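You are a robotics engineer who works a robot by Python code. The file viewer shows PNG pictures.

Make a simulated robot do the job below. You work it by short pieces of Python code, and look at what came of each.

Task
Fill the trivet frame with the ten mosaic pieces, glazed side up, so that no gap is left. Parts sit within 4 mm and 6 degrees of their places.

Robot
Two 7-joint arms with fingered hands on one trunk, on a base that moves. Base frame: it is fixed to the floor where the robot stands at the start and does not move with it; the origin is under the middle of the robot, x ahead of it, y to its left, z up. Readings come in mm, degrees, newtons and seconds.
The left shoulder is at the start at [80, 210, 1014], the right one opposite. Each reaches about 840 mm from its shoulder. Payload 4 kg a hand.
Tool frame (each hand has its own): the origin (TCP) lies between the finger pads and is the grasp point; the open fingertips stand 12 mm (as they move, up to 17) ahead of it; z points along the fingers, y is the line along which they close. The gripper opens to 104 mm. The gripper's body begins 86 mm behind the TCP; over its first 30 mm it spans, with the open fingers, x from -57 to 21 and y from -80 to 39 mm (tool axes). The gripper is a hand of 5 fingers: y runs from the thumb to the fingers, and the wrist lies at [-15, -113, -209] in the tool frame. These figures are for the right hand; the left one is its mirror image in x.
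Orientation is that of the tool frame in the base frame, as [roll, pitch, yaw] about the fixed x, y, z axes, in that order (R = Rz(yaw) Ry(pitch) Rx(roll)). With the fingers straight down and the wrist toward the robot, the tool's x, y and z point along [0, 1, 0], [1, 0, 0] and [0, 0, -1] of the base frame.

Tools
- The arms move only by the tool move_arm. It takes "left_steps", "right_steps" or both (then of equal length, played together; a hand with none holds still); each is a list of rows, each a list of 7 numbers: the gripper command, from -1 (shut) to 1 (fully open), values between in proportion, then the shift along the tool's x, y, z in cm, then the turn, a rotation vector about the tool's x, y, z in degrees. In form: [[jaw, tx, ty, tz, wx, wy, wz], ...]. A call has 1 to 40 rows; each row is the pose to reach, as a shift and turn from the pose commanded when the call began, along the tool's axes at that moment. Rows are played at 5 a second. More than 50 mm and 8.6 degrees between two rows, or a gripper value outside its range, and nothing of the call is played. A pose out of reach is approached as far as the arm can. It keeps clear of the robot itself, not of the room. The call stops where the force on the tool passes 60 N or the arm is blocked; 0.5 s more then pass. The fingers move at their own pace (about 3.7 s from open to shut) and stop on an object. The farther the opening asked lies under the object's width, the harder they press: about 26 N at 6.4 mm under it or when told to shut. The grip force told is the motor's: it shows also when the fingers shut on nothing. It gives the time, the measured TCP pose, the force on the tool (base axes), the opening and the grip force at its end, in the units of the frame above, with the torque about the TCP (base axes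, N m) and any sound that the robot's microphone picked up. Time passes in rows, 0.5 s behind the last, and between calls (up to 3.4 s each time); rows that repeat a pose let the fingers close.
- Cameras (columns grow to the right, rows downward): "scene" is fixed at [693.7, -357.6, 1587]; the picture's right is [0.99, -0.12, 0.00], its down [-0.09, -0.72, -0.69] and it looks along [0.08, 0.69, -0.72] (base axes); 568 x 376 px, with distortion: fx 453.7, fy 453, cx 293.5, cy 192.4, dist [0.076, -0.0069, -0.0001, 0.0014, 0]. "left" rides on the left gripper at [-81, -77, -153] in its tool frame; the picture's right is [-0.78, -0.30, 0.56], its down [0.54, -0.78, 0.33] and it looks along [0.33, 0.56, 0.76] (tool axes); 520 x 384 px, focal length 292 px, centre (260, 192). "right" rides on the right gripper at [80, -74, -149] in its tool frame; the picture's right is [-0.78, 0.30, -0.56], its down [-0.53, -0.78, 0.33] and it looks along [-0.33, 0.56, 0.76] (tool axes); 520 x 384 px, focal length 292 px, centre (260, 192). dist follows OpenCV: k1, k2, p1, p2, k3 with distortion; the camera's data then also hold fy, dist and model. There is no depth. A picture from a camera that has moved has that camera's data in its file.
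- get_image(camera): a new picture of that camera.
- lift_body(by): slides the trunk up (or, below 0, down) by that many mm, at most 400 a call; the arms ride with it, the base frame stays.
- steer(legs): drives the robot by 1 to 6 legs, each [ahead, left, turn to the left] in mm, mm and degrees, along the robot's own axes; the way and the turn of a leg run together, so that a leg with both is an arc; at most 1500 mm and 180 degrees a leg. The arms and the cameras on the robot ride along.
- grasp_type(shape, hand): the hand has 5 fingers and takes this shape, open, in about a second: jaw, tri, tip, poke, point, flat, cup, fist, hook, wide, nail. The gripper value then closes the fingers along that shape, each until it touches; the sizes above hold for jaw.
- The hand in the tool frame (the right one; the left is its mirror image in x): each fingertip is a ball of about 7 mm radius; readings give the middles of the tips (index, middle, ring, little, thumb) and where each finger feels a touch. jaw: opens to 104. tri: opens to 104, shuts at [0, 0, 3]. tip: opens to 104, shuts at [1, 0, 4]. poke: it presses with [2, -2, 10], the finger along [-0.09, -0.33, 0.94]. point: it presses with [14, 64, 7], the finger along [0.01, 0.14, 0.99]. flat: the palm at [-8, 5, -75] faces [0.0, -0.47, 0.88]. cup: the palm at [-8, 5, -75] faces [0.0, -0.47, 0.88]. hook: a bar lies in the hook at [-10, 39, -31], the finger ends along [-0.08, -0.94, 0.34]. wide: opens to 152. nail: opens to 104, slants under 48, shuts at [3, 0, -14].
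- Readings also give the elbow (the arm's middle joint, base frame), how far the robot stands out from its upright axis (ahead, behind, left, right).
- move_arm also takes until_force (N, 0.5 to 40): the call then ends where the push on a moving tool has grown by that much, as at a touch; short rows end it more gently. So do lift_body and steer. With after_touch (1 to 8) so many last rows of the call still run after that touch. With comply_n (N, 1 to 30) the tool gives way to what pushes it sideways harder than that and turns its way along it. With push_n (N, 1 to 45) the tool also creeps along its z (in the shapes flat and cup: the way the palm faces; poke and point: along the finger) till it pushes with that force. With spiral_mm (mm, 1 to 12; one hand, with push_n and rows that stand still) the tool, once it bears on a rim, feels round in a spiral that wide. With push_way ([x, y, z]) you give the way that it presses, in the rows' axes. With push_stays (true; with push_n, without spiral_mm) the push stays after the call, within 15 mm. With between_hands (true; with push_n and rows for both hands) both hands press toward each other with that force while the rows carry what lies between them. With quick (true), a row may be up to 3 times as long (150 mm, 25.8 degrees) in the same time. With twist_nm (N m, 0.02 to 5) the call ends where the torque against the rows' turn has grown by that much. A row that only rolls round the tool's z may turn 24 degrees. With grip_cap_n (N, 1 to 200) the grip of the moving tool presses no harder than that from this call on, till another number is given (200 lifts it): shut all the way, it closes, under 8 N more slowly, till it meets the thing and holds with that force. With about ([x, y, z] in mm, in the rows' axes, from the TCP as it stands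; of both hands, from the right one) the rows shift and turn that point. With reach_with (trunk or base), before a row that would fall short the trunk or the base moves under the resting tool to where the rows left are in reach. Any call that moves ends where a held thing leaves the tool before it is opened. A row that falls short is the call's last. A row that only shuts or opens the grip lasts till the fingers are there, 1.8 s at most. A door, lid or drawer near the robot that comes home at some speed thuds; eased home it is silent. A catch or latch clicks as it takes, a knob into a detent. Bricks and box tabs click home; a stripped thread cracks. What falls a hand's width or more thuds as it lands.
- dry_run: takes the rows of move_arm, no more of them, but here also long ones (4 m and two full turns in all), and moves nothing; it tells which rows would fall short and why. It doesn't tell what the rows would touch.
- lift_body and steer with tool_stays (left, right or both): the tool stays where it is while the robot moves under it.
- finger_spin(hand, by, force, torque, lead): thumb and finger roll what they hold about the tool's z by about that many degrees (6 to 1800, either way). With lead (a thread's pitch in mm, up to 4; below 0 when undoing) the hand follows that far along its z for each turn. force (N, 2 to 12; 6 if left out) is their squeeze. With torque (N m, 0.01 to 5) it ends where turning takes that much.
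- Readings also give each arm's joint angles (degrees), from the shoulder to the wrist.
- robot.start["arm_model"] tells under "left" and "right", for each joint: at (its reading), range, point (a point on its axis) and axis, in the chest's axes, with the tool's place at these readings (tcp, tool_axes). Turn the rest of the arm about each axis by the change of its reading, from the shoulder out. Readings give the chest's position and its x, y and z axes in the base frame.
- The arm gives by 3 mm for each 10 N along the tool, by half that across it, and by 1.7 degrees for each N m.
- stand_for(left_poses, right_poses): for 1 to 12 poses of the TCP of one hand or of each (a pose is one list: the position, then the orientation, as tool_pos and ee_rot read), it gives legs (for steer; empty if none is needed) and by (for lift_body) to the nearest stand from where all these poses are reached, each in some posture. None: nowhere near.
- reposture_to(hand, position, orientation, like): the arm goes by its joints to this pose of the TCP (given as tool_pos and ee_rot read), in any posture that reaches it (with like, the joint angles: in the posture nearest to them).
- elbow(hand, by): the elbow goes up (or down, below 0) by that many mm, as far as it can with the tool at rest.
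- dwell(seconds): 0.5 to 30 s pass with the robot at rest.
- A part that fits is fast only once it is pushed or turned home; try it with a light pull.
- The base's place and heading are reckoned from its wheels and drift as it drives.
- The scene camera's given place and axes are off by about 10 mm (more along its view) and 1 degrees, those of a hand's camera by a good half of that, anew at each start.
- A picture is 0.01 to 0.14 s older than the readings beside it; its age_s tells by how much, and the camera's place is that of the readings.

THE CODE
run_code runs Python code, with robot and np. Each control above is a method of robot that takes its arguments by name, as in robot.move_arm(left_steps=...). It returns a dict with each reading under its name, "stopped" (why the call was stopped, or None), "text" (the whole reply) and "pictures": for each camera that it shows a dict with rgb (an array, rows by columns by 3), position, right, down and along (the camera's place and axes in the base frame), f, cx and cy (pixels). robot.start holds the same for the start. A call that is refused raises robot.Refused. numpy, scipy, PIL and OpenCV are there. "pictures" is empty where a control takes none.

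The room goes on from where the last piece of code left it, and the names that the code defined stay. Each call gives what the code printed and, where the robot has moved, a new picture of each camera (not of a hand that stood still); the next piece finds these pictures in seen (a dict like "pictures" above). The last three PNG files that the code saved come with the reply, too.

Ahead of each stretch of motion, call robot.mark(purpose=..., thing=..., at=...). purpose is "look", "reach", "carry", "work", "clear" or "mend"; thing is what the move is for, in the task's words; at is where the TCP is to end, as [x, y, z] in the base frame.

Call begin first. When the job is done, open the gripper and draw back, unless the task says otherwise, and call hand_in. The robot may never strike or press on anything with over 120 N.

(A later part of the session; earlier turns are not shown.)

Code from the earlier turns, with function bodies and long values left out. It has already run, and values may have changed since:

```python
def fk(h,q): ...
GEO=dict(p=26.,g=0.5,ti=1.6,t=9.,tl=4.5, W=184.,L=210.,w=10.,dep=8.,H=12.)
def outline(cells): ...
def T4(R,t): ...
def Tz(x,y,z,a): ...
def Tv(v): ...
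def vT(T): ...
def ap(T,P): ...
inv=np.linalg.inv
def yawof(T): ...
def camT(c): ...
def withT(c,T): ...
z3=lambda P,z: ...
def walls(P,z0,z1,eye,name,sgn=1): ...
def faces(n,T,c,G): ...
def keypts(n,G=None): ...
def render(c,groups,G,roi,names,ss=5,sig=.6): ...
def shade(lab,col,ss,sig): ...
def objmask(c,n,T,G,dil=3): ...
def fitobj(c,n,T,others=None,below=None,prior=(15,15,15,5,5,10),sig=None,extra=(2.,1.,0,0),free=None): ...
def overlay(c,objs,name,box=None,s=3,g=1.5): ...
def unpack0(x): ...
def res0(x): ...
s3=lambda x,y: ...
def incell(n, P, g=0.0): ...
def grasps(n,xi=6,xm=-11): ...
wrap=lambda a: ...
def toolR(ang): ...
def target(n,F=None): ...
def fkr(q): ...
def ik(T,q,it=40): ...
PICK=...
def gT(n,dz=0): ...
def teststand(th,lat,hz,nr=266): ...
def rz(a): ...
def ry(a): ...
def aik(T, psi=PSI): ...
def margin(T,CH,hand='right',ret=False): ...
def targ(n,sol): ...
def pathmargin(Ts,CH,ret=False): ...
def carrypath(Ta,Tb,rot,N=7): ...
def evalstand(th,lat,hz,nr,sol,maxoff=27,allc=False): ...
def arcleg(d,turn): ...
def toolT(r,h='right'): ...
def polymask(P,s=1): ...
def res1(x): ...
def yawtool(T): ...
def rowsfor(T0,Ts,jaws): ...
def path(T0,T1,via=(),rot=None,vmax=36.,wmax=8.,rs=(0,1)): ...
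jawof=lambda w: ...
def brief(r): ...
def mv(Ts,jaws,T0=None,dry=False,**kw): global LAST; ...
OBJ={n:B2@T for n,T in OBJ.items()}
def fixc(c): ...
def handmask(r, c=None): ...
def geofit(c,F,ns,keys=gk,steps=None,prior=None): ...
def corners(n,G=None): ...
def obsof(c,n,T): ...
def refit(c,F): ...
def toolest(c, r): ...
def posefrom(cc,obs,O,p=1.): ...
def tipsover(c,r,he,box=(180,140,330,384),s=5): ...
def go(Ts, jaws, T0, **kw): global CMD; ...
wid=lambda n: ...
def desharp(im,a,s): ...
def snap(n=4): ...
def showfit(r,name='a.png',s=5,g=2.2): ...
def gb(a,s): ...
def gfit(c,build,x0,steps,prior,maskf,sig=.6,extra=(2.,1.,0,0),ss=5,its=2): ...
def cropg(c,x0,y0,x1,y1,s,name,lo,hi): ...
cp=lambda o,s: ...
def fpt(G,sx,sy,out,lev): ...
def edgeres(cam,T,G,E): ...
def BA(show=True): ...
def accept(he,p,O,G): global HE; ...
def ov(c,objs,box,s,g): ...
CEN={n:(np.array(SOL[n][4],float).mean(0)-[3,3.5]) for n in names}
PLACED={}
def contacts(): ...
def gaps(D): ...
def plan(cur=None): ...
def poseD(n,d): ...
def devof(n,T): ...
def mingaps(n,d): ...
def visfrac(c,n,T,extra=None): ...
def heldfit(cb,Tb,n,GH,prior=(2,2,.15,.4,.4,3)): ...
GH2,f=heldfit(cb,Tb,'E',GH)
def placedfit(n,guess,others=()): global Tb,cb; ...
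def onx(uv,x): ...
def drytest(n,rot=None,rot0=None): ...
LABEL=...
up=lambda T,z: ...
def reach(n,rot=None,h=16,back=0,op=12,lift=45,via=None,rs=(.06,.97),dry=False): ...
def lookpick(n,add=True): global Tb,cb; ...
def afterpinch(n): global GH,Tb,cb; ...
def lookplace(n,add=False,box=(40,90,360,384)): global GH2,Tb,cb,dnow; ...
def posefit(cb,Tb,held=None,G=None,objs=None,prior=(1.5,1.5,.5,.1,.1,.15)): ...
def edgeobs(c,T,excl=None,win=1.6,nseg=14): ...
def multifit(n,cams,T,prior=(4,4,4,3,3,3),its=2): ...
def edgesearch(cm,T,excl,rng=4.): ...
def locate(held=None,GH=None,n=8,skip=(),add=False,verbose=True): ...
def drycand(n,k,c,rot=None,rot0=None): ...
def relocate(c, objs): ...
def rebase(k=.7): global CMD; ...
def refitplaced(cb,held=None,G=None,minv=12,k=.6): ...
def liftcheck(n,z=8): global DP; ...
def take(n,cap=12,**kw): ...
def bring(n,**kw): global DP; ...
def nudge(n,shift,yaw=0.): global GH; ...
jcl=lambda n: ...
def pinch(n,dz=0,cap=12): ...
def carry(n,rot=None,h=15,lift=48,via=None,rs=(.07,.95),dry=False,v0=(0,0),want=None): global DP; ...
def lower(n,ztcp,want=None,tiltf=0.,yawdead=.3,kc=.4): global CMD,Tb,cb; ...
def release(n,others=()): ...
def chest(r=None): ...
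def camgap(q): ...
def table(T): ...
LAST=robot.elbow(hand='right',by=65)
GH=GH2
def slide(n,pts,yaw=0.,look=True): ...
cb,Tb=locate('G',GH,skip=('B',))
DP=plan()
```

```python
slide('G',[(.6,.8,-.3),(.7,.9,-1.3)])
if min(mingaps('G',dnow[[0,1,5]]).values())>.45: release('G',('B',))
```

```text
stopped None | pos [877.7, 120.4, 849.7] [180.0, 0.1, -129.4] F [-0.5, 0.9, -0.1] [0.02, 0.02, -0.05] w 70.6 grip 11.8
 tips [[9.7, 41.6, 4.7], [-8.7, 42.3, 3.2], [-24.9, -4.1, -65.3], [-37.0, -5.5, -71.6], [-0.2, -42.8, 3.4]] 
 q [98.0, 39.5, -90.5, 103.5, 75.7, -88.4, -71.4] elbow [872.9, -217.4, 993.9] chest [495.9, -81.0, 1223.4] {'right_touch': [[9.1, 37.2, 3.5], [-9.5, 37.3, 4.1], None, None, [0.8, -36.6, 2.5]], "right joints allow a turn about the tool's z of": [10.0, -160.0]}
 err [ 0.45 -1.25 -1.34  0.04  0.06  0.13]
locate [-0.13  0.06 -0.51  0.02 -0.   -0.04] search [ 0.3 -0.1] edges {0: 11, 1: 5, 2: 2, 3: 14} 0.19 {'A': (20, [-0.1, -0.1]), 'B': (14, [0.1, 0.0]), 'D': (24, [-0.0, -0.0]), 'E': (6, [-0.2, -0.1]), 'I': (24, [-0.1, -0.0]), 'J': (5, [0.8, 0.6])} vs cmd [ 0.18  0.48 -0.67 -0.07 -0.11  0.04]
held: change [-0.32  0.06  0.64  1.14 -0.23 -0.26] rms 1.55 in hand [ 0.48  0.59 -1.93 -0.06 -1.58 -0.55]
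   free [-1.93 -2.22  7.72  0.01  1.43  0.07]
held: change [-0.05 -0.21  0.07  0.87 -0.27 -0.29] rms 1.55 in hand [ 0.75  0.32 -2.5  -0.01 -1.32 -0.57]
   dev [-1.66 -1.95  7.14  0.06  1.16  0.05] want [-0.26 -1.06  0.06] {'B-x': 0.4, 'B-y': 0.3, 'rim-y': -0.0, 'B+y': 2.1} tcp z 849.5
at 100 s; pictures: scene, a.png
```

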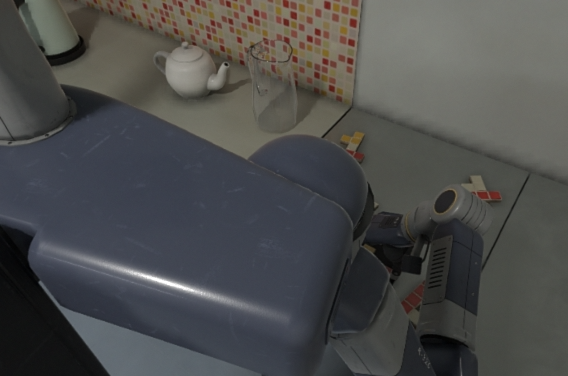

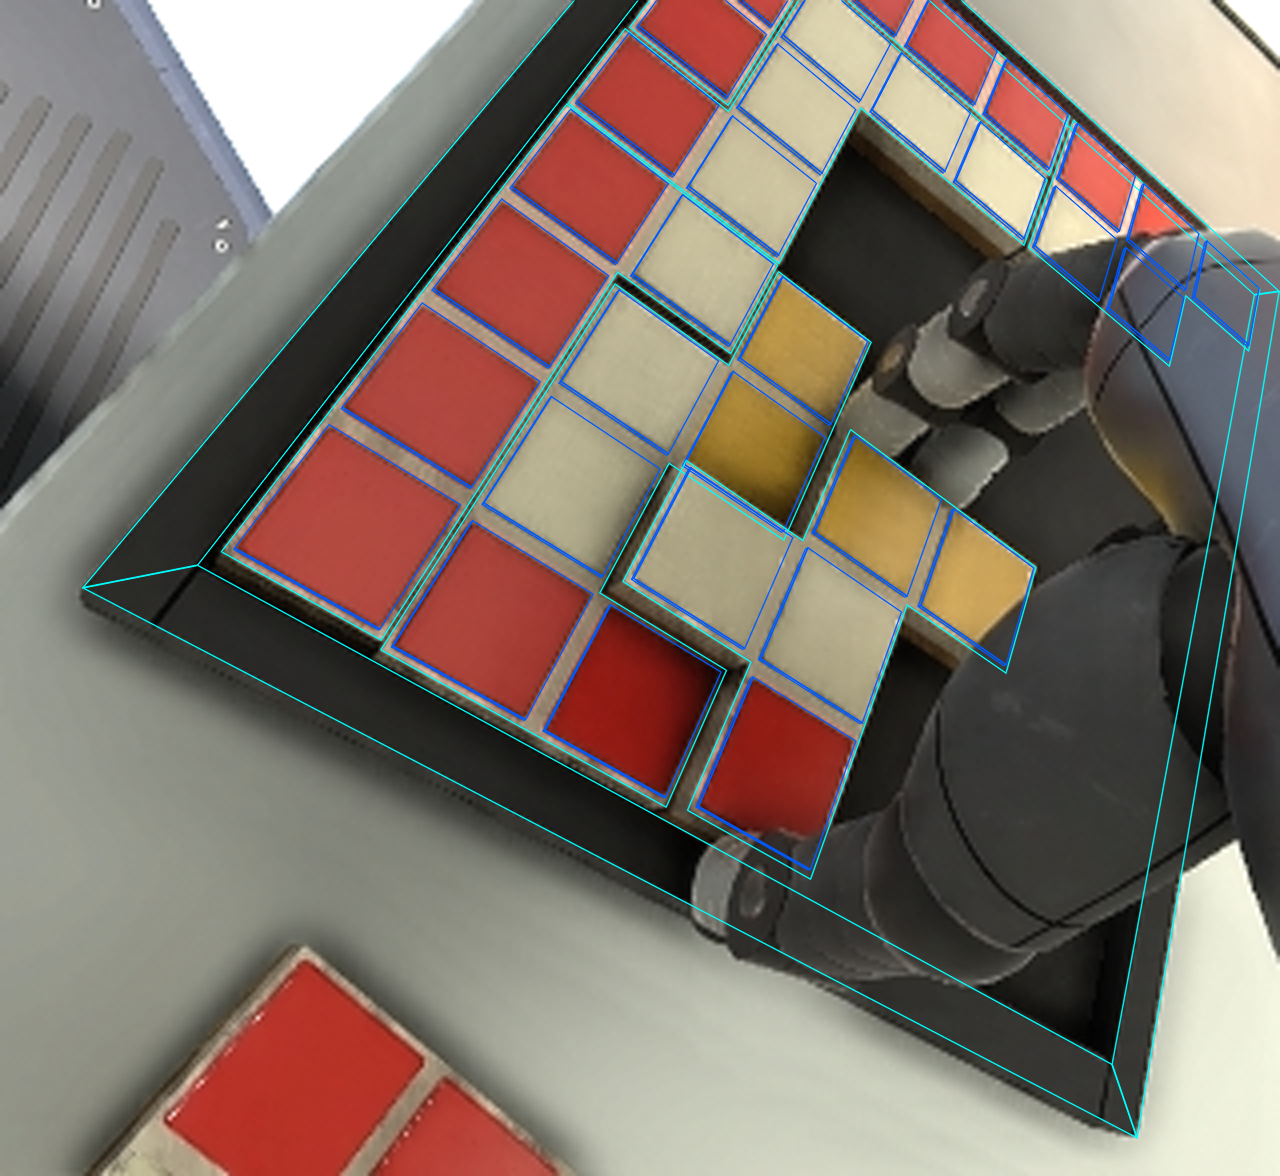

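```python
slide('G',[(.6,.9,-.2),(.6,.9,-.9)])
if min(mingaps('G',dnow[[0,1,5]]).values())>.45: release('G',('B',))
```

```text
stopped None | pos [877.1, 120.4, 848.8] [179.9, 0.1, -129.3] F [0.0, 0.5, -1.4] [0.01, -0.02, 0.01] w 70.0 grip 12.1
 tips [[9.7, 41.6, 4.7], [-8.7, 42.3, 3.2], [-24.9, -4.1, -65.3], [-37.0, -5.5, -71.6], [-0.2, -42.8, 3.4]] 
 q [97.7, 39.5, -90.5, 103.1, 75.6, -88.3, -71.5] elbow [872.0, -217.5, 989.8] chest [496.0, -81.2, 1223.4] {'right_touch': [[9.7, 37.1, 3.9], [-8.3, 37.5, 4.3], None, None, [-0.9, -37.1, 3.3]], "right joints allow a turn about the tool's z of": [190.0, -160.0]}
 err [ 0.72 -0.82 -0.21 -0.08  0.05  0.01]
locate [-0.22 -0.15  0.23  0.1   0.02 -0.03] search [ 0.3 -0.1] edges {0: 11, 1: 5, 2: 2, 3: 14} 0.17 {'A': (20, [-0.0, 0.0]), 'B': (14, [0.1, 0.0]), 'D': (24, [-0.0, 0.0]), 'E': (6, [-0.2, -0.2]), 'I': (24, [-0.1, -0.0]), 'J': (5, [0.7, 0.5])} vs cmd [-0.22 -0.06 -0.14 -0.07 -0.07 -0.01]
held: change [-0.22 -0.16  0.26 -0.24  0.21 -0.09] rms 1.45 in hand [ 0.66  0.47 -2.22 -0.5  -0.2  -0.37]
   free [-0.72 -1.76  5.9  -0.43  0.08  0.3 ]
held: change [-0.1  -0.27  0.04 -0.29  0.   -0.06] rms 1.44 in hand [ 0.77  0.36 -2.46 -0.29 -0.16 -0.34]
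   dev [-0.61 -1.64  5.68 -0.22  0.04  0.32] want [-0.26 -1.06  0.06] {'B-x': 1.3, 'B-y': 0.5, 'rim-y': 0.2, 'B+y': 1.9} tcp z 848.1
at 101 s; pictures: scene, a.png
```

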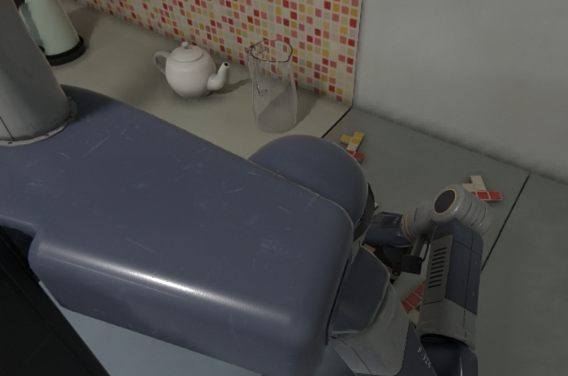

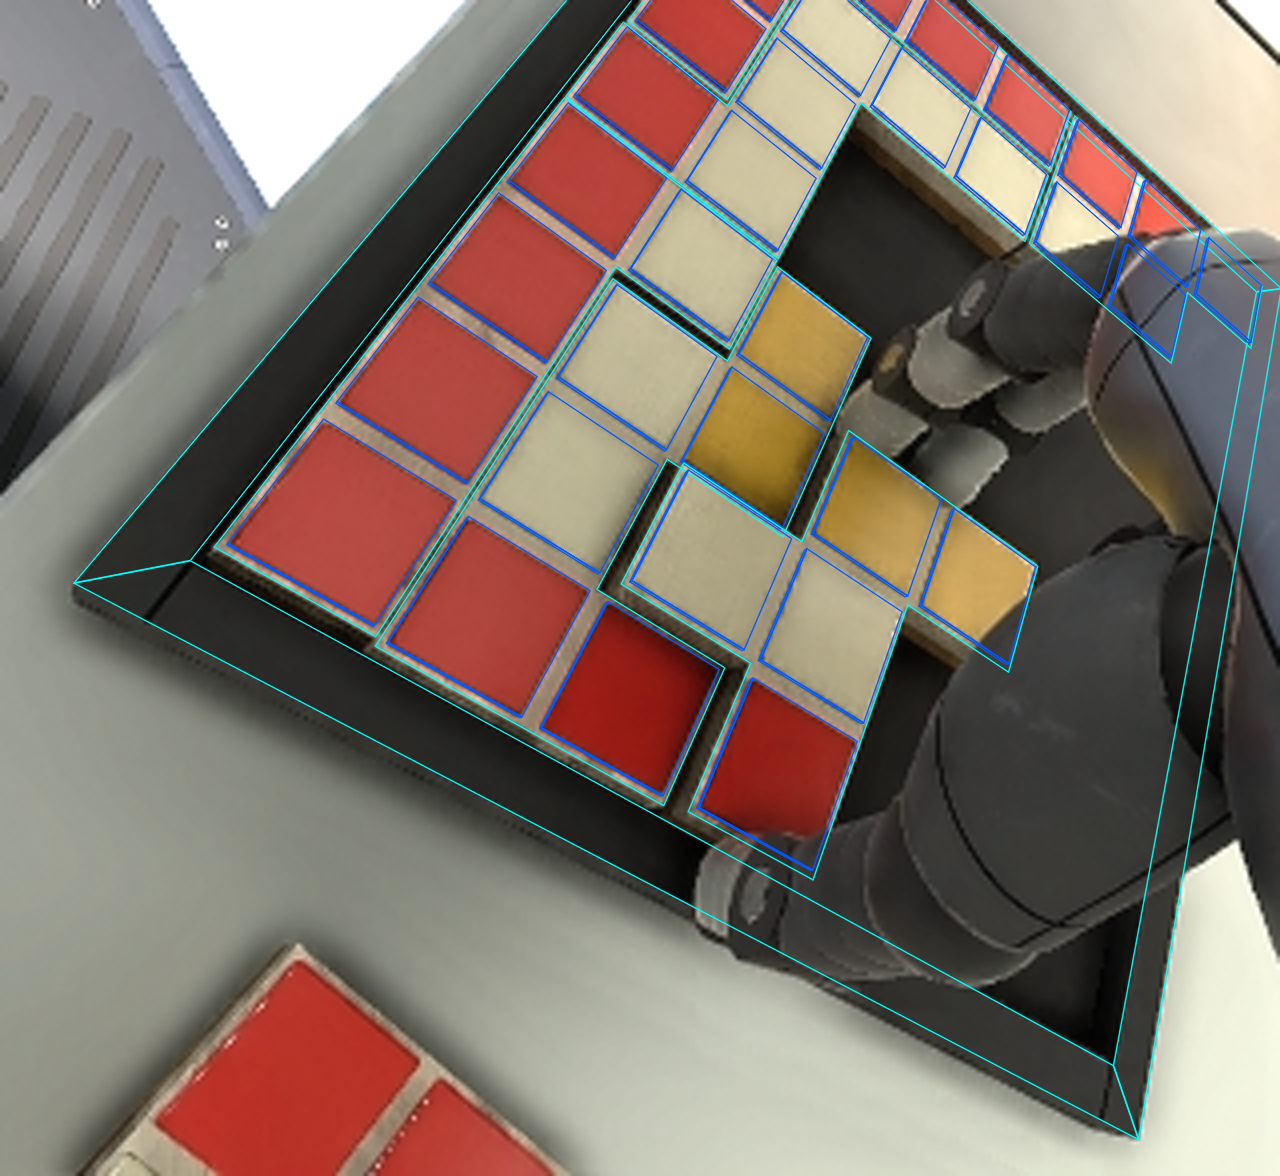

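```python
release('G',('B',))
drycand('H',1,(1,1)); drycand('H',0,(1,0.1)); drycand('H',0,(.5,1.25))
for k,c in ((1,(1,1)),(0,(1,.1))):
    print(k); table(target('H')@T4(toolR(90*k),[c[0]*GEO['p'],c[1]*GEO['p'],18]))
```

```text
stopped None | pos [876.8, 120.5, 848.5] [179.9, 0.1, -129.3] F [0.0, -0.1, 0.2] [-0.01, 0.0, -0.03] w 80.4 grip 0.0
 tips [[8.9, 46.8, 4.1], [-8.8, 48.7, 3.9], [-24.8, -5.5, -60.2], [-36.1, -7.4, -65.7], [-0.3, -48.9, 3.2]] 
 q [97.7, 39.4, -90.5, 103.1, 75.5, -88.2, -71.6] elbow [868.8, -216.2, 991.4] chest [496.0, -81.2, 1223.4] {'left_mean force': [-0.04, 0.08, 0.05], 'right_mean force': [0.14, 0.23, 0.02], "right joints allow a turn about the tool's z of": [190.0, -160.0]}
 err [ 1.23  0.01 -0.44 -0.09  0.01  0.06]
locate [-0.13 -0.18  0.21  0.08  0.01 -0.05] search [ 0.5 -0.1] edges {0: 10, 1: 5, 2: 1, 3: 14} 0.17 {'A': (20, [0.0, 0.0]), 'B': (18, [-0.0, 0.0]), 'D': (24, [-0.1, 0.0]), 'E': (6, [-0.2, -0.1]), 'I': (24, [0.0, -0.1]), 'J': (5, [0.7, 0.5])} vs cmd [-0.03  0.13  0.12 -0.09 -0.09 -0.05]
G free fit [-0.73  0.29 -1.02  0.25 -0.49 -0.26] 1.6 | flat fit [-1.22 -0.2  -0.25] 1.58 {'B-x': 0.7, 'B-y': 2.2, 'rim-y': 1.7, 'B+y': 0.2}
B free fit [-0.77 -0.93 -0.3   0.23  0.1  -0.02] 1.63 | flat fit [-0.84 -1.07 -0.07] 1.61 {'A-x': 0.6, 'rim-y': 0.8, 'G+x': 0.7, 'G+y': 2.2, 'A+y': 2.4, 'G-y': 0.2}
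H 1 (1, 1) phi 34 90 rows 8 16 : every row is in reach
H 0 (1, 0.1) phi -56 0 rows 10 18 : every row is in reach
H 0 (0.5, 1.25) phi -56 0 rows 10 18 : every row is in reach
1
-20 [  -6.   25.   48.   94.   19. -124. -103.] [743.  14. 945.] camgap 27
-10 [   9.   20.   27.   94.   30. -121.  -95.] [762. -21. 936.] camgap 18
0 [  31.   18.   -0.   94.   41. -117.  -88.] [784. -55. 933.] camgap 21
10 [  53.   20.  -27.   94.   50. -112.  -82.] [808. -87. 936.] camgap 32
20 [  68.   25.  -48.   94.   58. -106.  -78.] [ 834. -117.  945.] camgap 46
30 [  77.   31.  -63.   94.   66. -100.  -74.] [ 861. -143.  961.] camgap 59
40 [ 82.  38. -74.  94.  73. -93. -71.] [ 888. -165.  982.] camgap 72
50 [ 84.  45. -82.  94.  80. -86. -70.] [ 914. -182. 1009.] camgap 83
60 [ 85.  52. -89.  94.  86. -78. -69.] [ 938. -194. 1039.] camgap 93
70 [ 84.  60. -96.  94.  93. -71. -69.] [ 961. -199. 1073.] camgap 102
80 [  83.   67. -102.   94.  100.  -64.  -70.] [ 980. -198. 1109.] camgap 108
90 [  81.   74. -108.   94.  108.  -57.  -72.] [ 996. -192. 1146.] camgap 113
100 [  78.   81. -114.   94.  117.  -50.  -75.] [1007. -179. 1183.] camgap 116
110 [  75.   87. -121.   94.  128.  -44.  -80.] [1015. -161. 1218.] camgap 118
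120 [  70.   93. -128.   94.  140.  -38.  -88.] [1017. -139. 1252.] camgap 119
0
-20 [-91.  19. 122. 122.  -3. -76. -22.] [618. -71. 942.] camgap 117
-10 [-112.   12.  138.  122.   -0.  -77.  -13.] [ 645. -108.  933.] camgap 119
0 [-161.    8. -179.  122.    3.  -77.   -4.] [ 677. -143.  929.] camgap 119
10 [ 151.   12. -137.  122.    6.  -76.    5.] [ 713. -174.  933.] camgap 119
20 [ 130.   19. -121.  122.    8.  -75.   14.] [ 751. -201.  942.] camgap 119
30 [ 119.   26. -116.  122.   11.  -74.   23.] [ 790. -222.  958.] camgap 119
40 [ 112.   34. -114.  122.   13.  -72.   32.] [ 829. -237.  980.] camgap 119
50 [ 106.   42. -114.  122.   15.  -70.   41.] [ 867. -246. 1007.] camgap 119
60 [ 101.   50. -116.  122.   17.  -67.   50.] [ 903. -248. 1037.] camgap 119
70 [  96.   58. -118.  122.   18.  -65.   59.] [ 936. -243. 1072.] camgap 119
80 [  91.   66. -120.  122.   19.  -62.   68.] [ 964. -232. 1108.] camgap 119
90 [  86.   73. -123.  122.   19.  -59.   77.] [ 987. -214. 1146.] camgap 119
100 [  81.   80. -127.  122.   19.  -57.   87.] [1004. -191. 1183.] camgap 119
110 [  75.   87. -131.  122.   18.  -54.   97.] [1014. -163. 1219.] camgap 119
120 [  69.   93. -136.  122.   16.  -51.  108.] [1018. -130. 1254.] camgap 119
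at 102 s; pictures: scene, right, a.png
```

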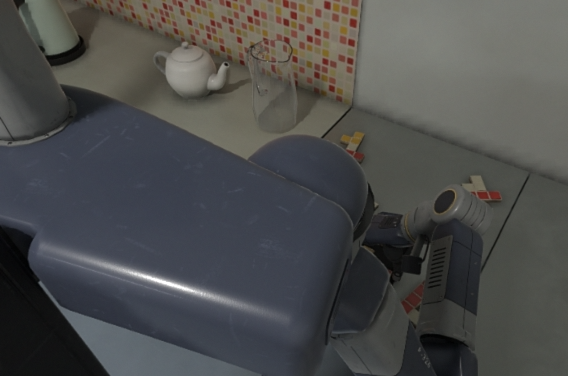

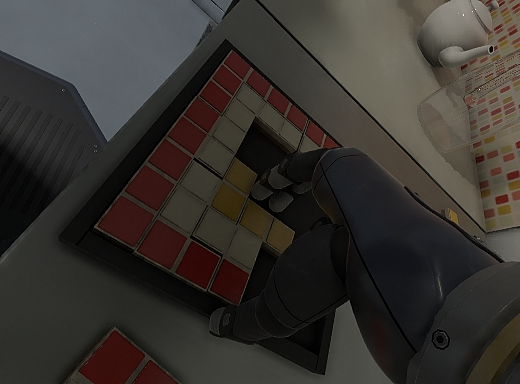

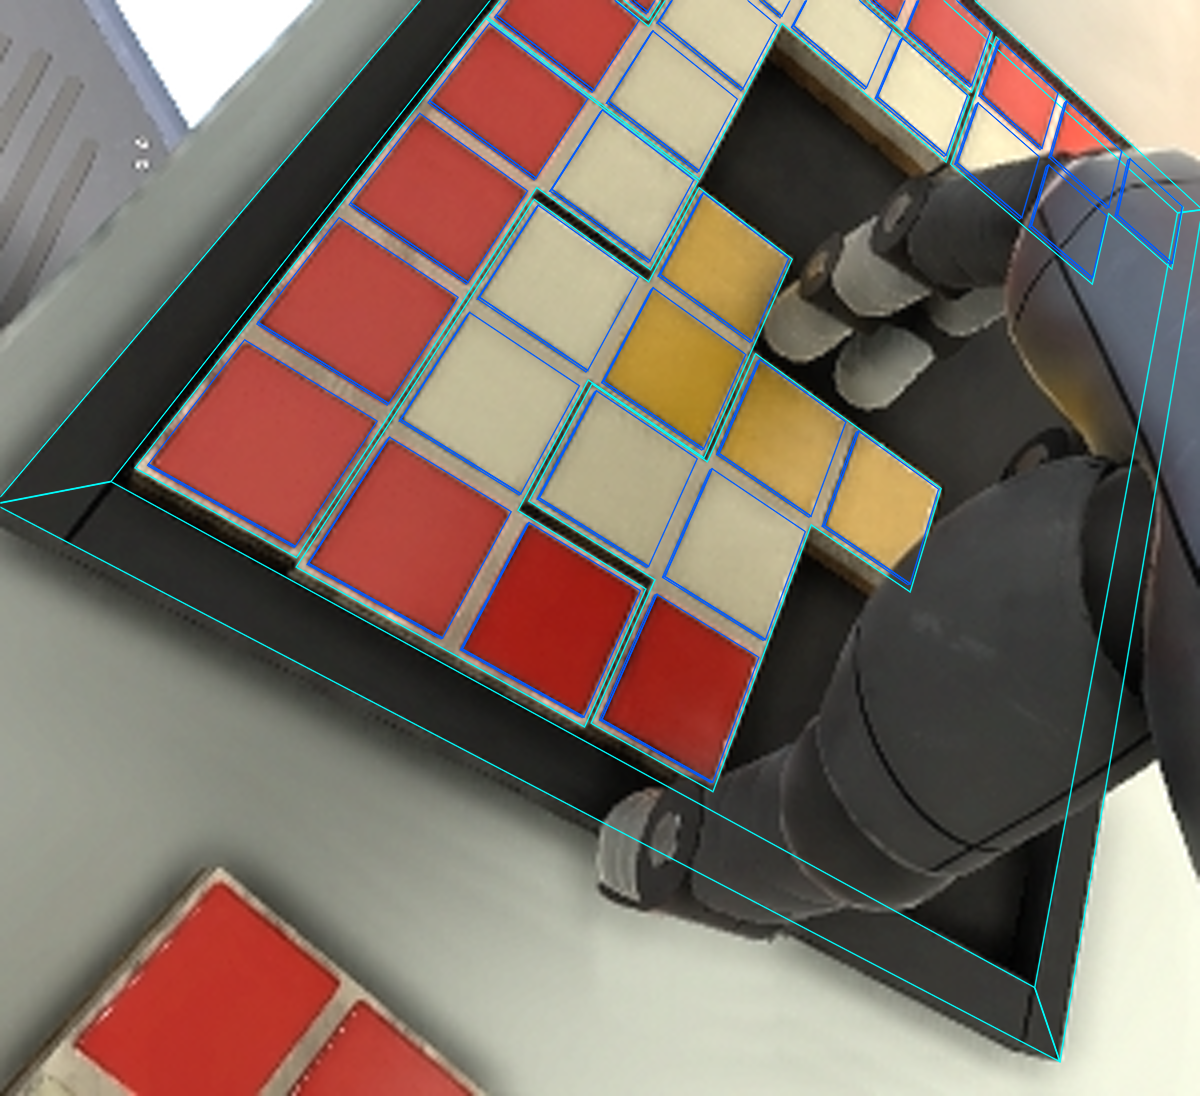

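```python
robot.mark(purpose='work',thing=LABEL['G'],at=Tb[:3,3].round().tolist())
go([Tb],jawof(71.5),Tb,grip_cap_n=4)
placedfit('G',poseD('G',[-1.2,-1.,-.2]),('B',))
```

```text
stopped None | pos [876.7, 120.5, 848.6] [179.9, 0.1, -129.3] F [-0.9, 0.1, -0.5] [0.0, -0.01, 0.02] w 71.0 grip 0.1
 tips [[9.5, 42.8, 4.6], [-9.7, 43.5, 3.6], [-24.7, -7.2, -55.1], [-37.1, -8.3, -61.5], [-0.1, -43.0, 3.5]] 
 q [97.7, 39.4, -90.5, 103.1, 75.5, -88.2, -71.6] elbow [868.8, -216.2, 991.4] chest [495.9, -81.2, 1223.4] {'left_mean force': [-0.06, -0.09, 0.05], 'right_mean force': [-0.1, 0.01, 0.09], "right joints allow a turn about the tool's z of": [190.0, -160.0]}
 err [ 1.11 -0.1  -0.79 -0.07  0.03  0.1 ]
locate [-0.1  -0.13  0.2   0.07 -0.02 -0.03] search [0.5 0.1] edges {0: 12, 1: 5, 2: 3, 3: 14} 0.16 {'A': (20, [-0.0, -0.1]), 'B': (16, [-0.0, 0.1]), 'D': (24, [-0.0, 0.1]), 'E': (6, [-0.1, -0.2]), 'I': (24, [-0.0, -0.1]), 'J': (5, [0.8, 0.6])} vs cmd [ 0.05  0.28  0.04 -0.11 -0.13 -0.03]
G free fit [-0.8  -0.42 -0.89  0.4   0.02 -0.11] 1.7 | flat fit [-1.26 -0.83 -0.16] 1.55 {'B-x': 0.8, 'B-y': 1.5, 'rim-y': 1.0, 'B+y': 0.9}
B free fit [-1.02 -1.23  0.35 -0.13  0.09 -0.05] 1.6 | flat fit [-0.93 -1.05 -0.03] 1.54 {'A-x': 0.6, 'rim-y': 0.8, 'G+x': 0.8, 'G+y': 1.5, 'A+y': 2.4, 'G-y': 0.9}
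at 103 s; pictures: scene, right, a.png
```

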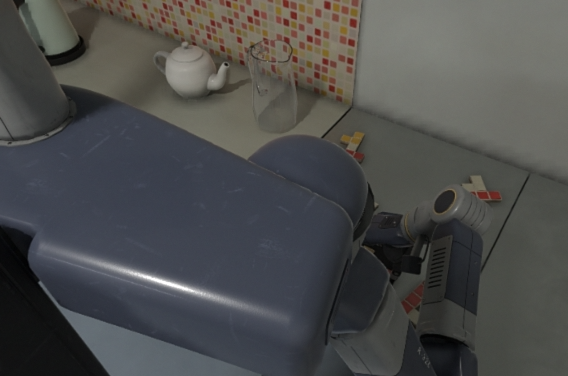

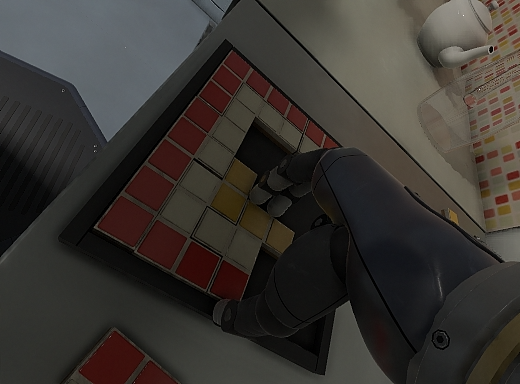

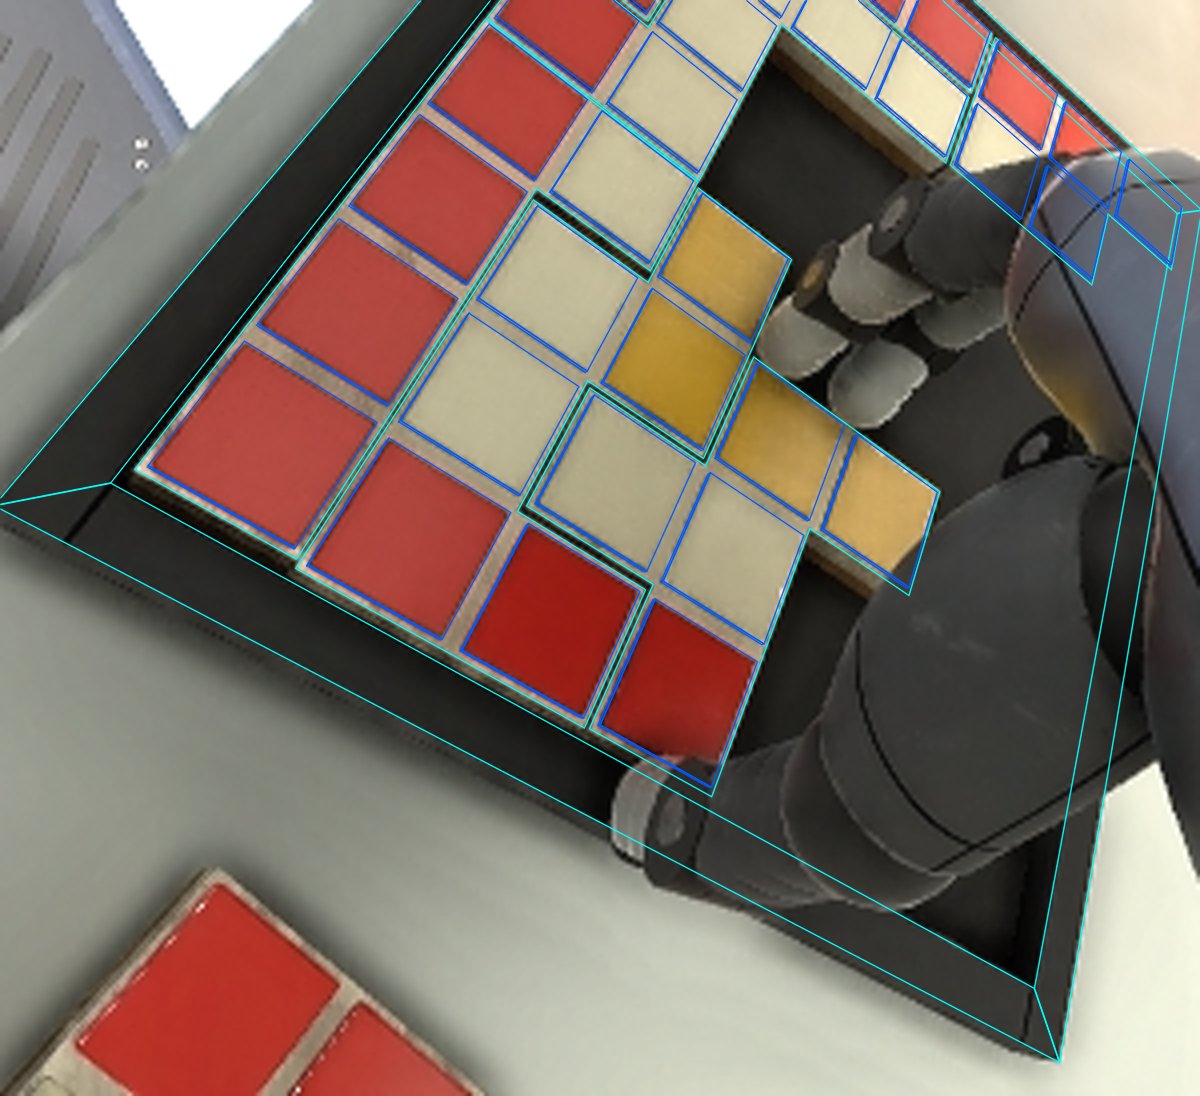

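```python
PICK['H']=(1,(1.,1),3)
take('H')
```

```text
stopped None | pos [1161.1, 312.3, 849.5] [-179.9, -0.2, 174.4] F [-0.4, 0.5, 0.3] [0.0, 0.0, 0.0] w 85.8 grip 0.0
 tips [[9.0, 51.0, 4.3], [-8.9, 50.4, 4.4], [-24.7, -7.2, -55.1], [-37.1, -8.3, -61.5], [-0.4, -50.4, 2.6]] 
 q [48.6, 62.6, -58.9, 36.5, 75.6, -56.1, -45.6] elbow [975.6, -36.3, 1071.8] chest [495.5, -81.6, 1224.0] {"right joints allow a turn about the tool's z of": [120.0, -20.0]}
 err [-0.29 -0.11  0.31  0.06  0.24  0.06]
locate [ 0.27 -0.7   0.27 -0.   -0.   -0.  ] search [-0.1 -0.1] edges {0: 0, 1: 0, 2: 0, 3: 0}  {'H': (20, [-0.0, 0.0])} vs cmd [-0.24 -0.72  0.4   0.01  0.23  0.07]
H seen off by [ 0.05  0.03 -0.01] 1.86
to go [ 0.14  0.76 15.6  -0.01 -0.23 -0.06]
stopped None | pos [1161.7, 313.2, 832.8] [-179.9, -0.1, 174.4] F [-0.3, -0.7, 0.2] [0.01, -0.02, 0.01] w 69.1 grip 11.6
 tips [[9.3, 42.2, 3.7], [-9.4, 42.2, 3.4], [-25.0, -6.9, -61.4], [-36.2, -8.1, -66.7], [0.3, -42.3, 2.1]] 
 q [47.0, 61.8, -58.0, 33.3, 76.1, -54.5, -48.2] elbow [971.3, -33.0, 1073.4] chest [495.6, -81.5, 1224.0] {'left_mean force': [-0.21, 0.17, -0.09], 'right_mean force': [0.09, -0.15, 0.0], 'right_touch': [[8.3, 36.5, 3.4], [-8.6, 36.8, 3.5], None, None, [-0.5, -37.0, 2.2]], "right joints allow a turn about the tool's z of": [110.0, -20.0]}
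 err [-0.75 -0.18  1.01  0.05 -0.09 -0.02]
locate [-0. -0.  0. -0. -0. -0.] search [0. 0.] edges {0: 0, 1: 0, 2: 0, 3: 0}  {} vs cmd [-1.11  0.59  1.21  0.01  0.06  0.06]
H shifted by [ 0.4   1.52 -0.14] 1.71
free [ 0.07  0.05 -0.19 -0.25  0.2  -0.05] in hand [-0.64  0.33 -1.79  0.02  0.13 -0.07]
at 108 s; pictures: scene, right, a.png
```

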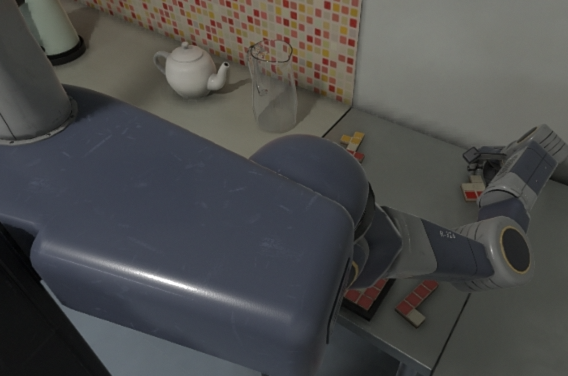

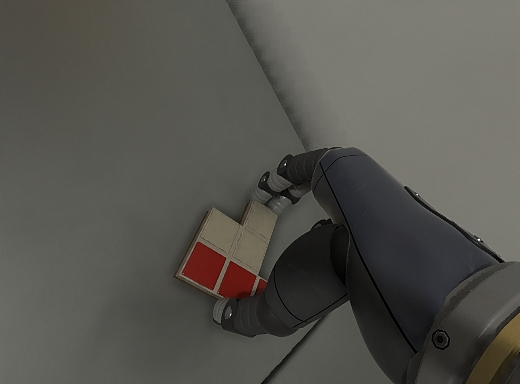

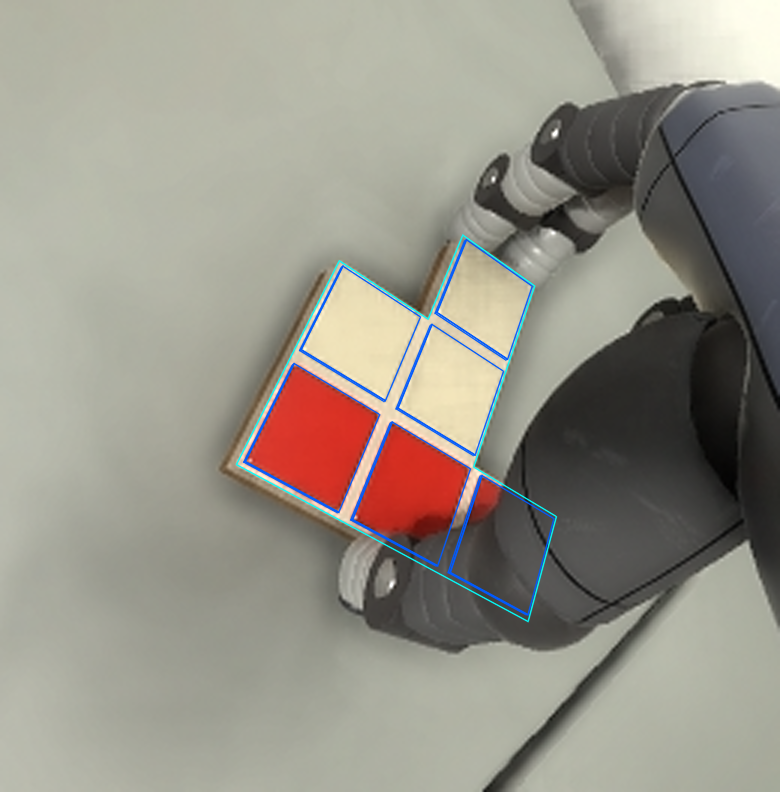

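```python
def bring(n,**kw):
    global DP
    r=carry(n,dry=True,**kw)
    if not r['text'].startswith('every'): return
    r=carry(n,**kw); print('camgap',camgap(r['right_joint angles']))
    if not r['stopped'] and camgap(r['right_joint angles'])>44: lookplace(n,add=True); refitplaced(cb,n,GH2); DP=plan(); print(DP[n])
GH=inv(gT('H')@Tv([-.6,.25,-2.,-.1,0,-.1]))
bring('H',h=15,want=[-.4,-1.,0])
```

```text
13 every row is in reach
right fingertips at the last pose, as now bent (base frame): [[871.0, 179.0, 853.0], [882.0, 193.0, 853.0], [930.0, 174.0, 918.0], [938.0, 182.0, 924.0], [941.0, 132.0, 854.0]]
stopped None | pos [908.0, 159.2, 856.8] [179.9, 0.0, -129.8] F [0.7, 0.4, -0.8] [0.05, 0.03, 0.02] w 68.7 grip 11.5
 tips [[9.3, 42.2, 3.7], [-9.4, 42.2, 3.4], [-24.9, -4.2, -65.7], [-37.1, -4.9, -71.1], [1.3, -42.5, 2.3]] 
 q [84.2, 43.3, -80.7, 94.6, 78.4, -87.3, -70.2] elbow [907.8, -183.1, 999.7] chest [495.0, -82.1, 1223.6] {'right_touch': [[9.4, 36.7, 4.0], [-8.9, 36.7, 4.1], None, None, [1.2, -36.9, 2.3]], "right joints allow a turn about the tool's z of": [160.0, -140.0]}
 err [ 0.42  0.39  0.1  -0.06 -0.01 -0.  ]
camgap 80.78986589756548
locate [-0.36  0.14 -0.1   0.13 -0.02 -0.01] search [0.1 0.1] edges {0: 10, 1: 8, 2: 5, 3: 12} 0.13 {'A': (19, [-0.3, -0.1]), 'B': (24, [0.0, -0.1]), 'D': (24, [0.0, 0.1]), 'E': (18, [0.0, 0.0]), 'G': (18, [0.1, -0.1]), 'I': (24, [-0.1, 0.0]), 'J': (7, [0.5, 0.7])} vs cmd [ 0.59  0.84 -0.1   0.09 -0.03  0.01]
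held: change [-0.36 -0.01 -0.03  0.42 -0.09 -0.02] rms 1.48 in hand [-0.96  0.28 -1.96  0.32  0.09 -0.12]
   free [-1.35 -0.19 15.08  0.33 -0.12 -0.03]
held: change [-0.35 -0.02 -0.02  0.33 -0.21 -0.06] rms 1.5 in hand [-0.95  0.28 -1.95  0.23  0.21 -0.16]
   dev [-1.34 -0.19 15.1   0.24 -0.25 -0.07] want [-0.25 -1.11  0.07] {'G-x': 1.1, 'rim-y': 1.7, 'rim+x': 3.1, 'G+y': 0.5} tcp z 857.0
   E was [-0.31  0.05  0.09] seen [-0.36  0.1   0.08]
   D was [-0.29 -0.43  0.59] seen [-0.34 -0.45  0.59]
   I was [-0.35 -0.57  0.15] seen [-0.36 -0.51  0.22]
   A was [-0.31  0.1   0.01] seen [-0.27  0.13  0.05]
   B was [-0.93 -1.05 -0.03] seen [-0.96 -0.95 -0.05]
   G was [-1.26 -0.83 -0.16] seen [-1.31 -0.89 -0.07]
[-0.26 -1.11  0.09]
at 111 s; pictures: scene, right, a.png
```

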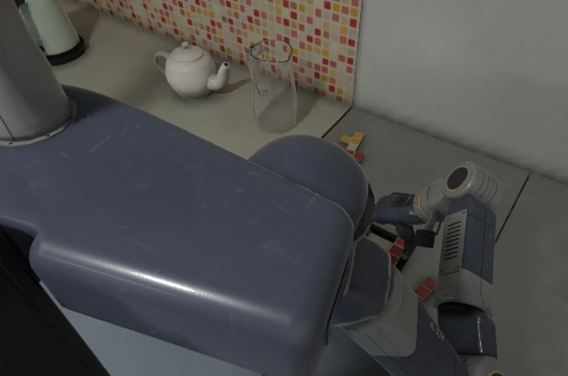

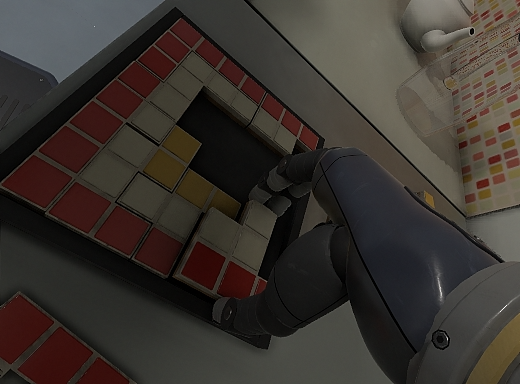

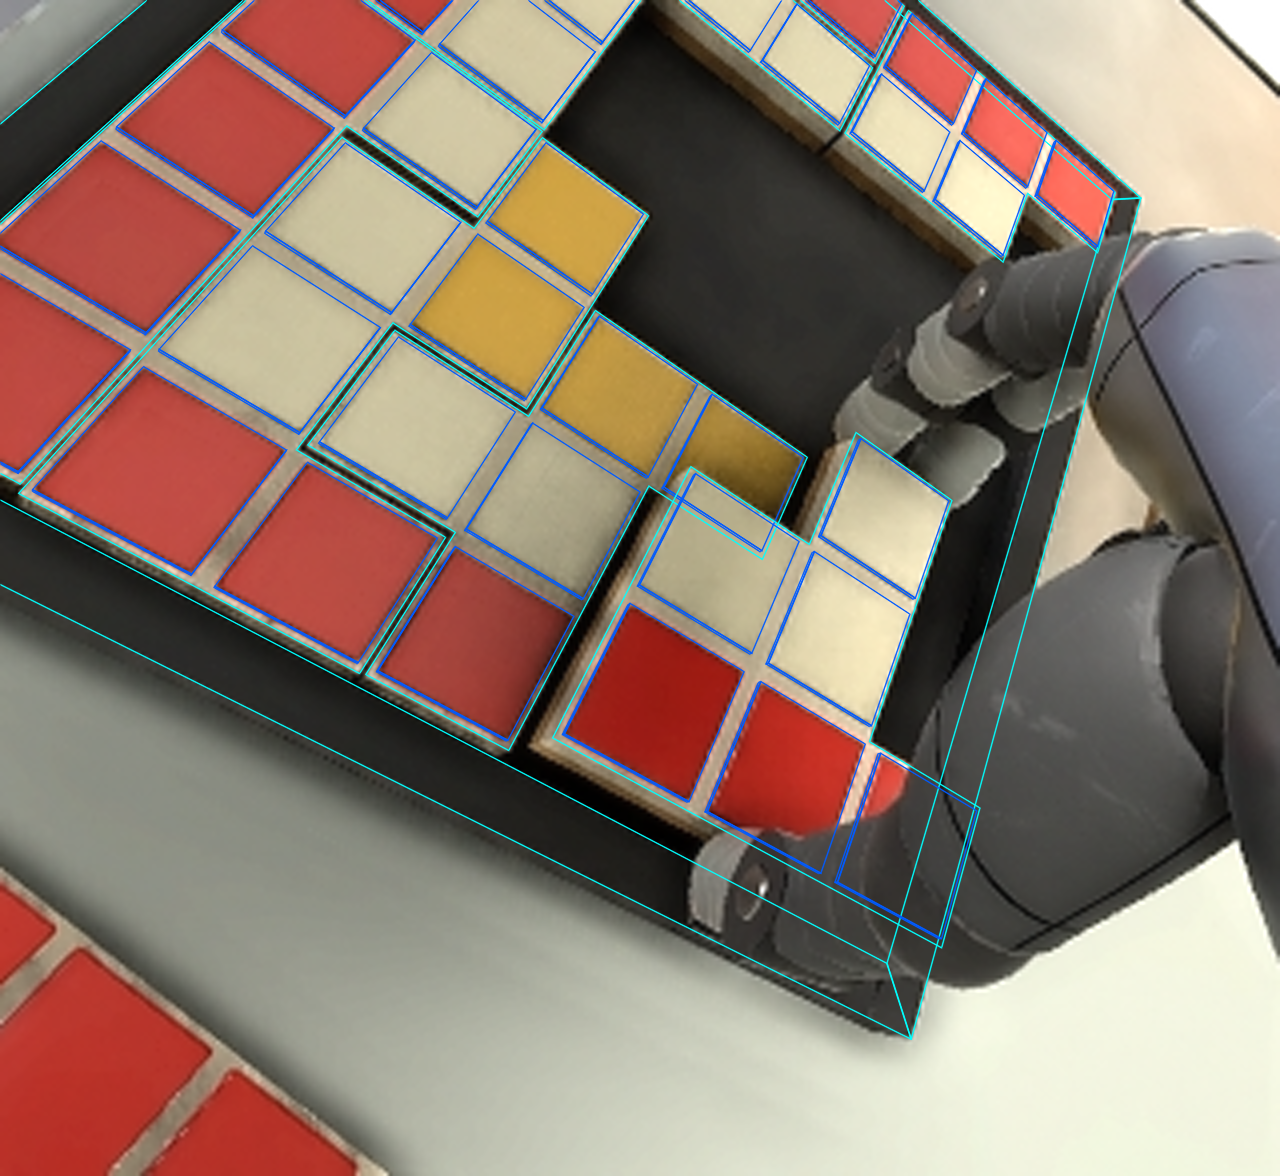

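```python
GH=GH2; lower('H',847.8,want=[-.6,-1.1,0],kc=.2)
```

```text
stopped None | pos [908.9, 159.2, 846.6] [179.9, 0.0, -129.9] F [0.2, 0.4, -1.1] [-0.01, 0.0, 0.02] w 68.7 grip 11.4
 tips [[9.3, 42.2, 3.7], [-9.4, 42.2, 3.4], [-24.9, -4.2, -65.7], [-37.1, -4.9, -71.1], [0.5, -41.4, 2.6]] 
 q [84.4, 42.5, -81.3, 93.3, 77.7, -86.6, -71.6] elbow [901.6, -180.1, 998.4] chest [494.6, -81.5, 1221.1] {'right_touch': [[9.5, 37.3, 3.9], [-9.4, 36.7, 4.4], None, None, [0.3, -36.5, 2.9]], "right joints allow a turn about the tool's z of": [40.0, -140.0]}
 err [-0.03 -0.21  1.2  -0.15  0.03  0.09]
locate [ 0.41 -0.19 -0.2   0.08  0.06 -0.02] search [-0.1  0.3] edges {0: 9, 1: 6, 2: 3, 3: 11} 0.09 {'A': (19, [-0.1, -0.0]), 'B': (24, [0.0, -0.0]), 'C': (9, [0.0, -0.1]), 'D': (24, [-0.1, 0.1]), 'E': (20, [-0.0, 0.0]), 'G': (18, [0.0, -0.1]), 'I': (24, [0.1, -0.0]), 'J': (7, [0.4, 0.8])} vs cmd [0.13 0.37 0.64 0.03 0.   0.1 ]
held: change [ 0.42  0.14 -0.39  0.1   0.05  0.25] rms 1.45 in hand [-0.56  0.12 -2.32  0.33  0.16  0.09]
   free [ 0.12 -1.25  4.78  0.4  -0.16  0.1 ]
held: change [ 0.2  -0.09  0.16 -0.09  0.19  0.24] rms 1.45 in hand [-0.78  0.35 -1.82  0.13  0.02  0.09]
   dev [-0.1  -1.49  5.33  0.2  -0.02  0.09] want [-0.26 -1.11  0.09] {'G-x': 2.3, 'rim-y': 0.4, 'rim+x': 1.8, 'G+y': 1.8} tcp z 847.1
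at 114 s; pictures: scene, right, a.png
```

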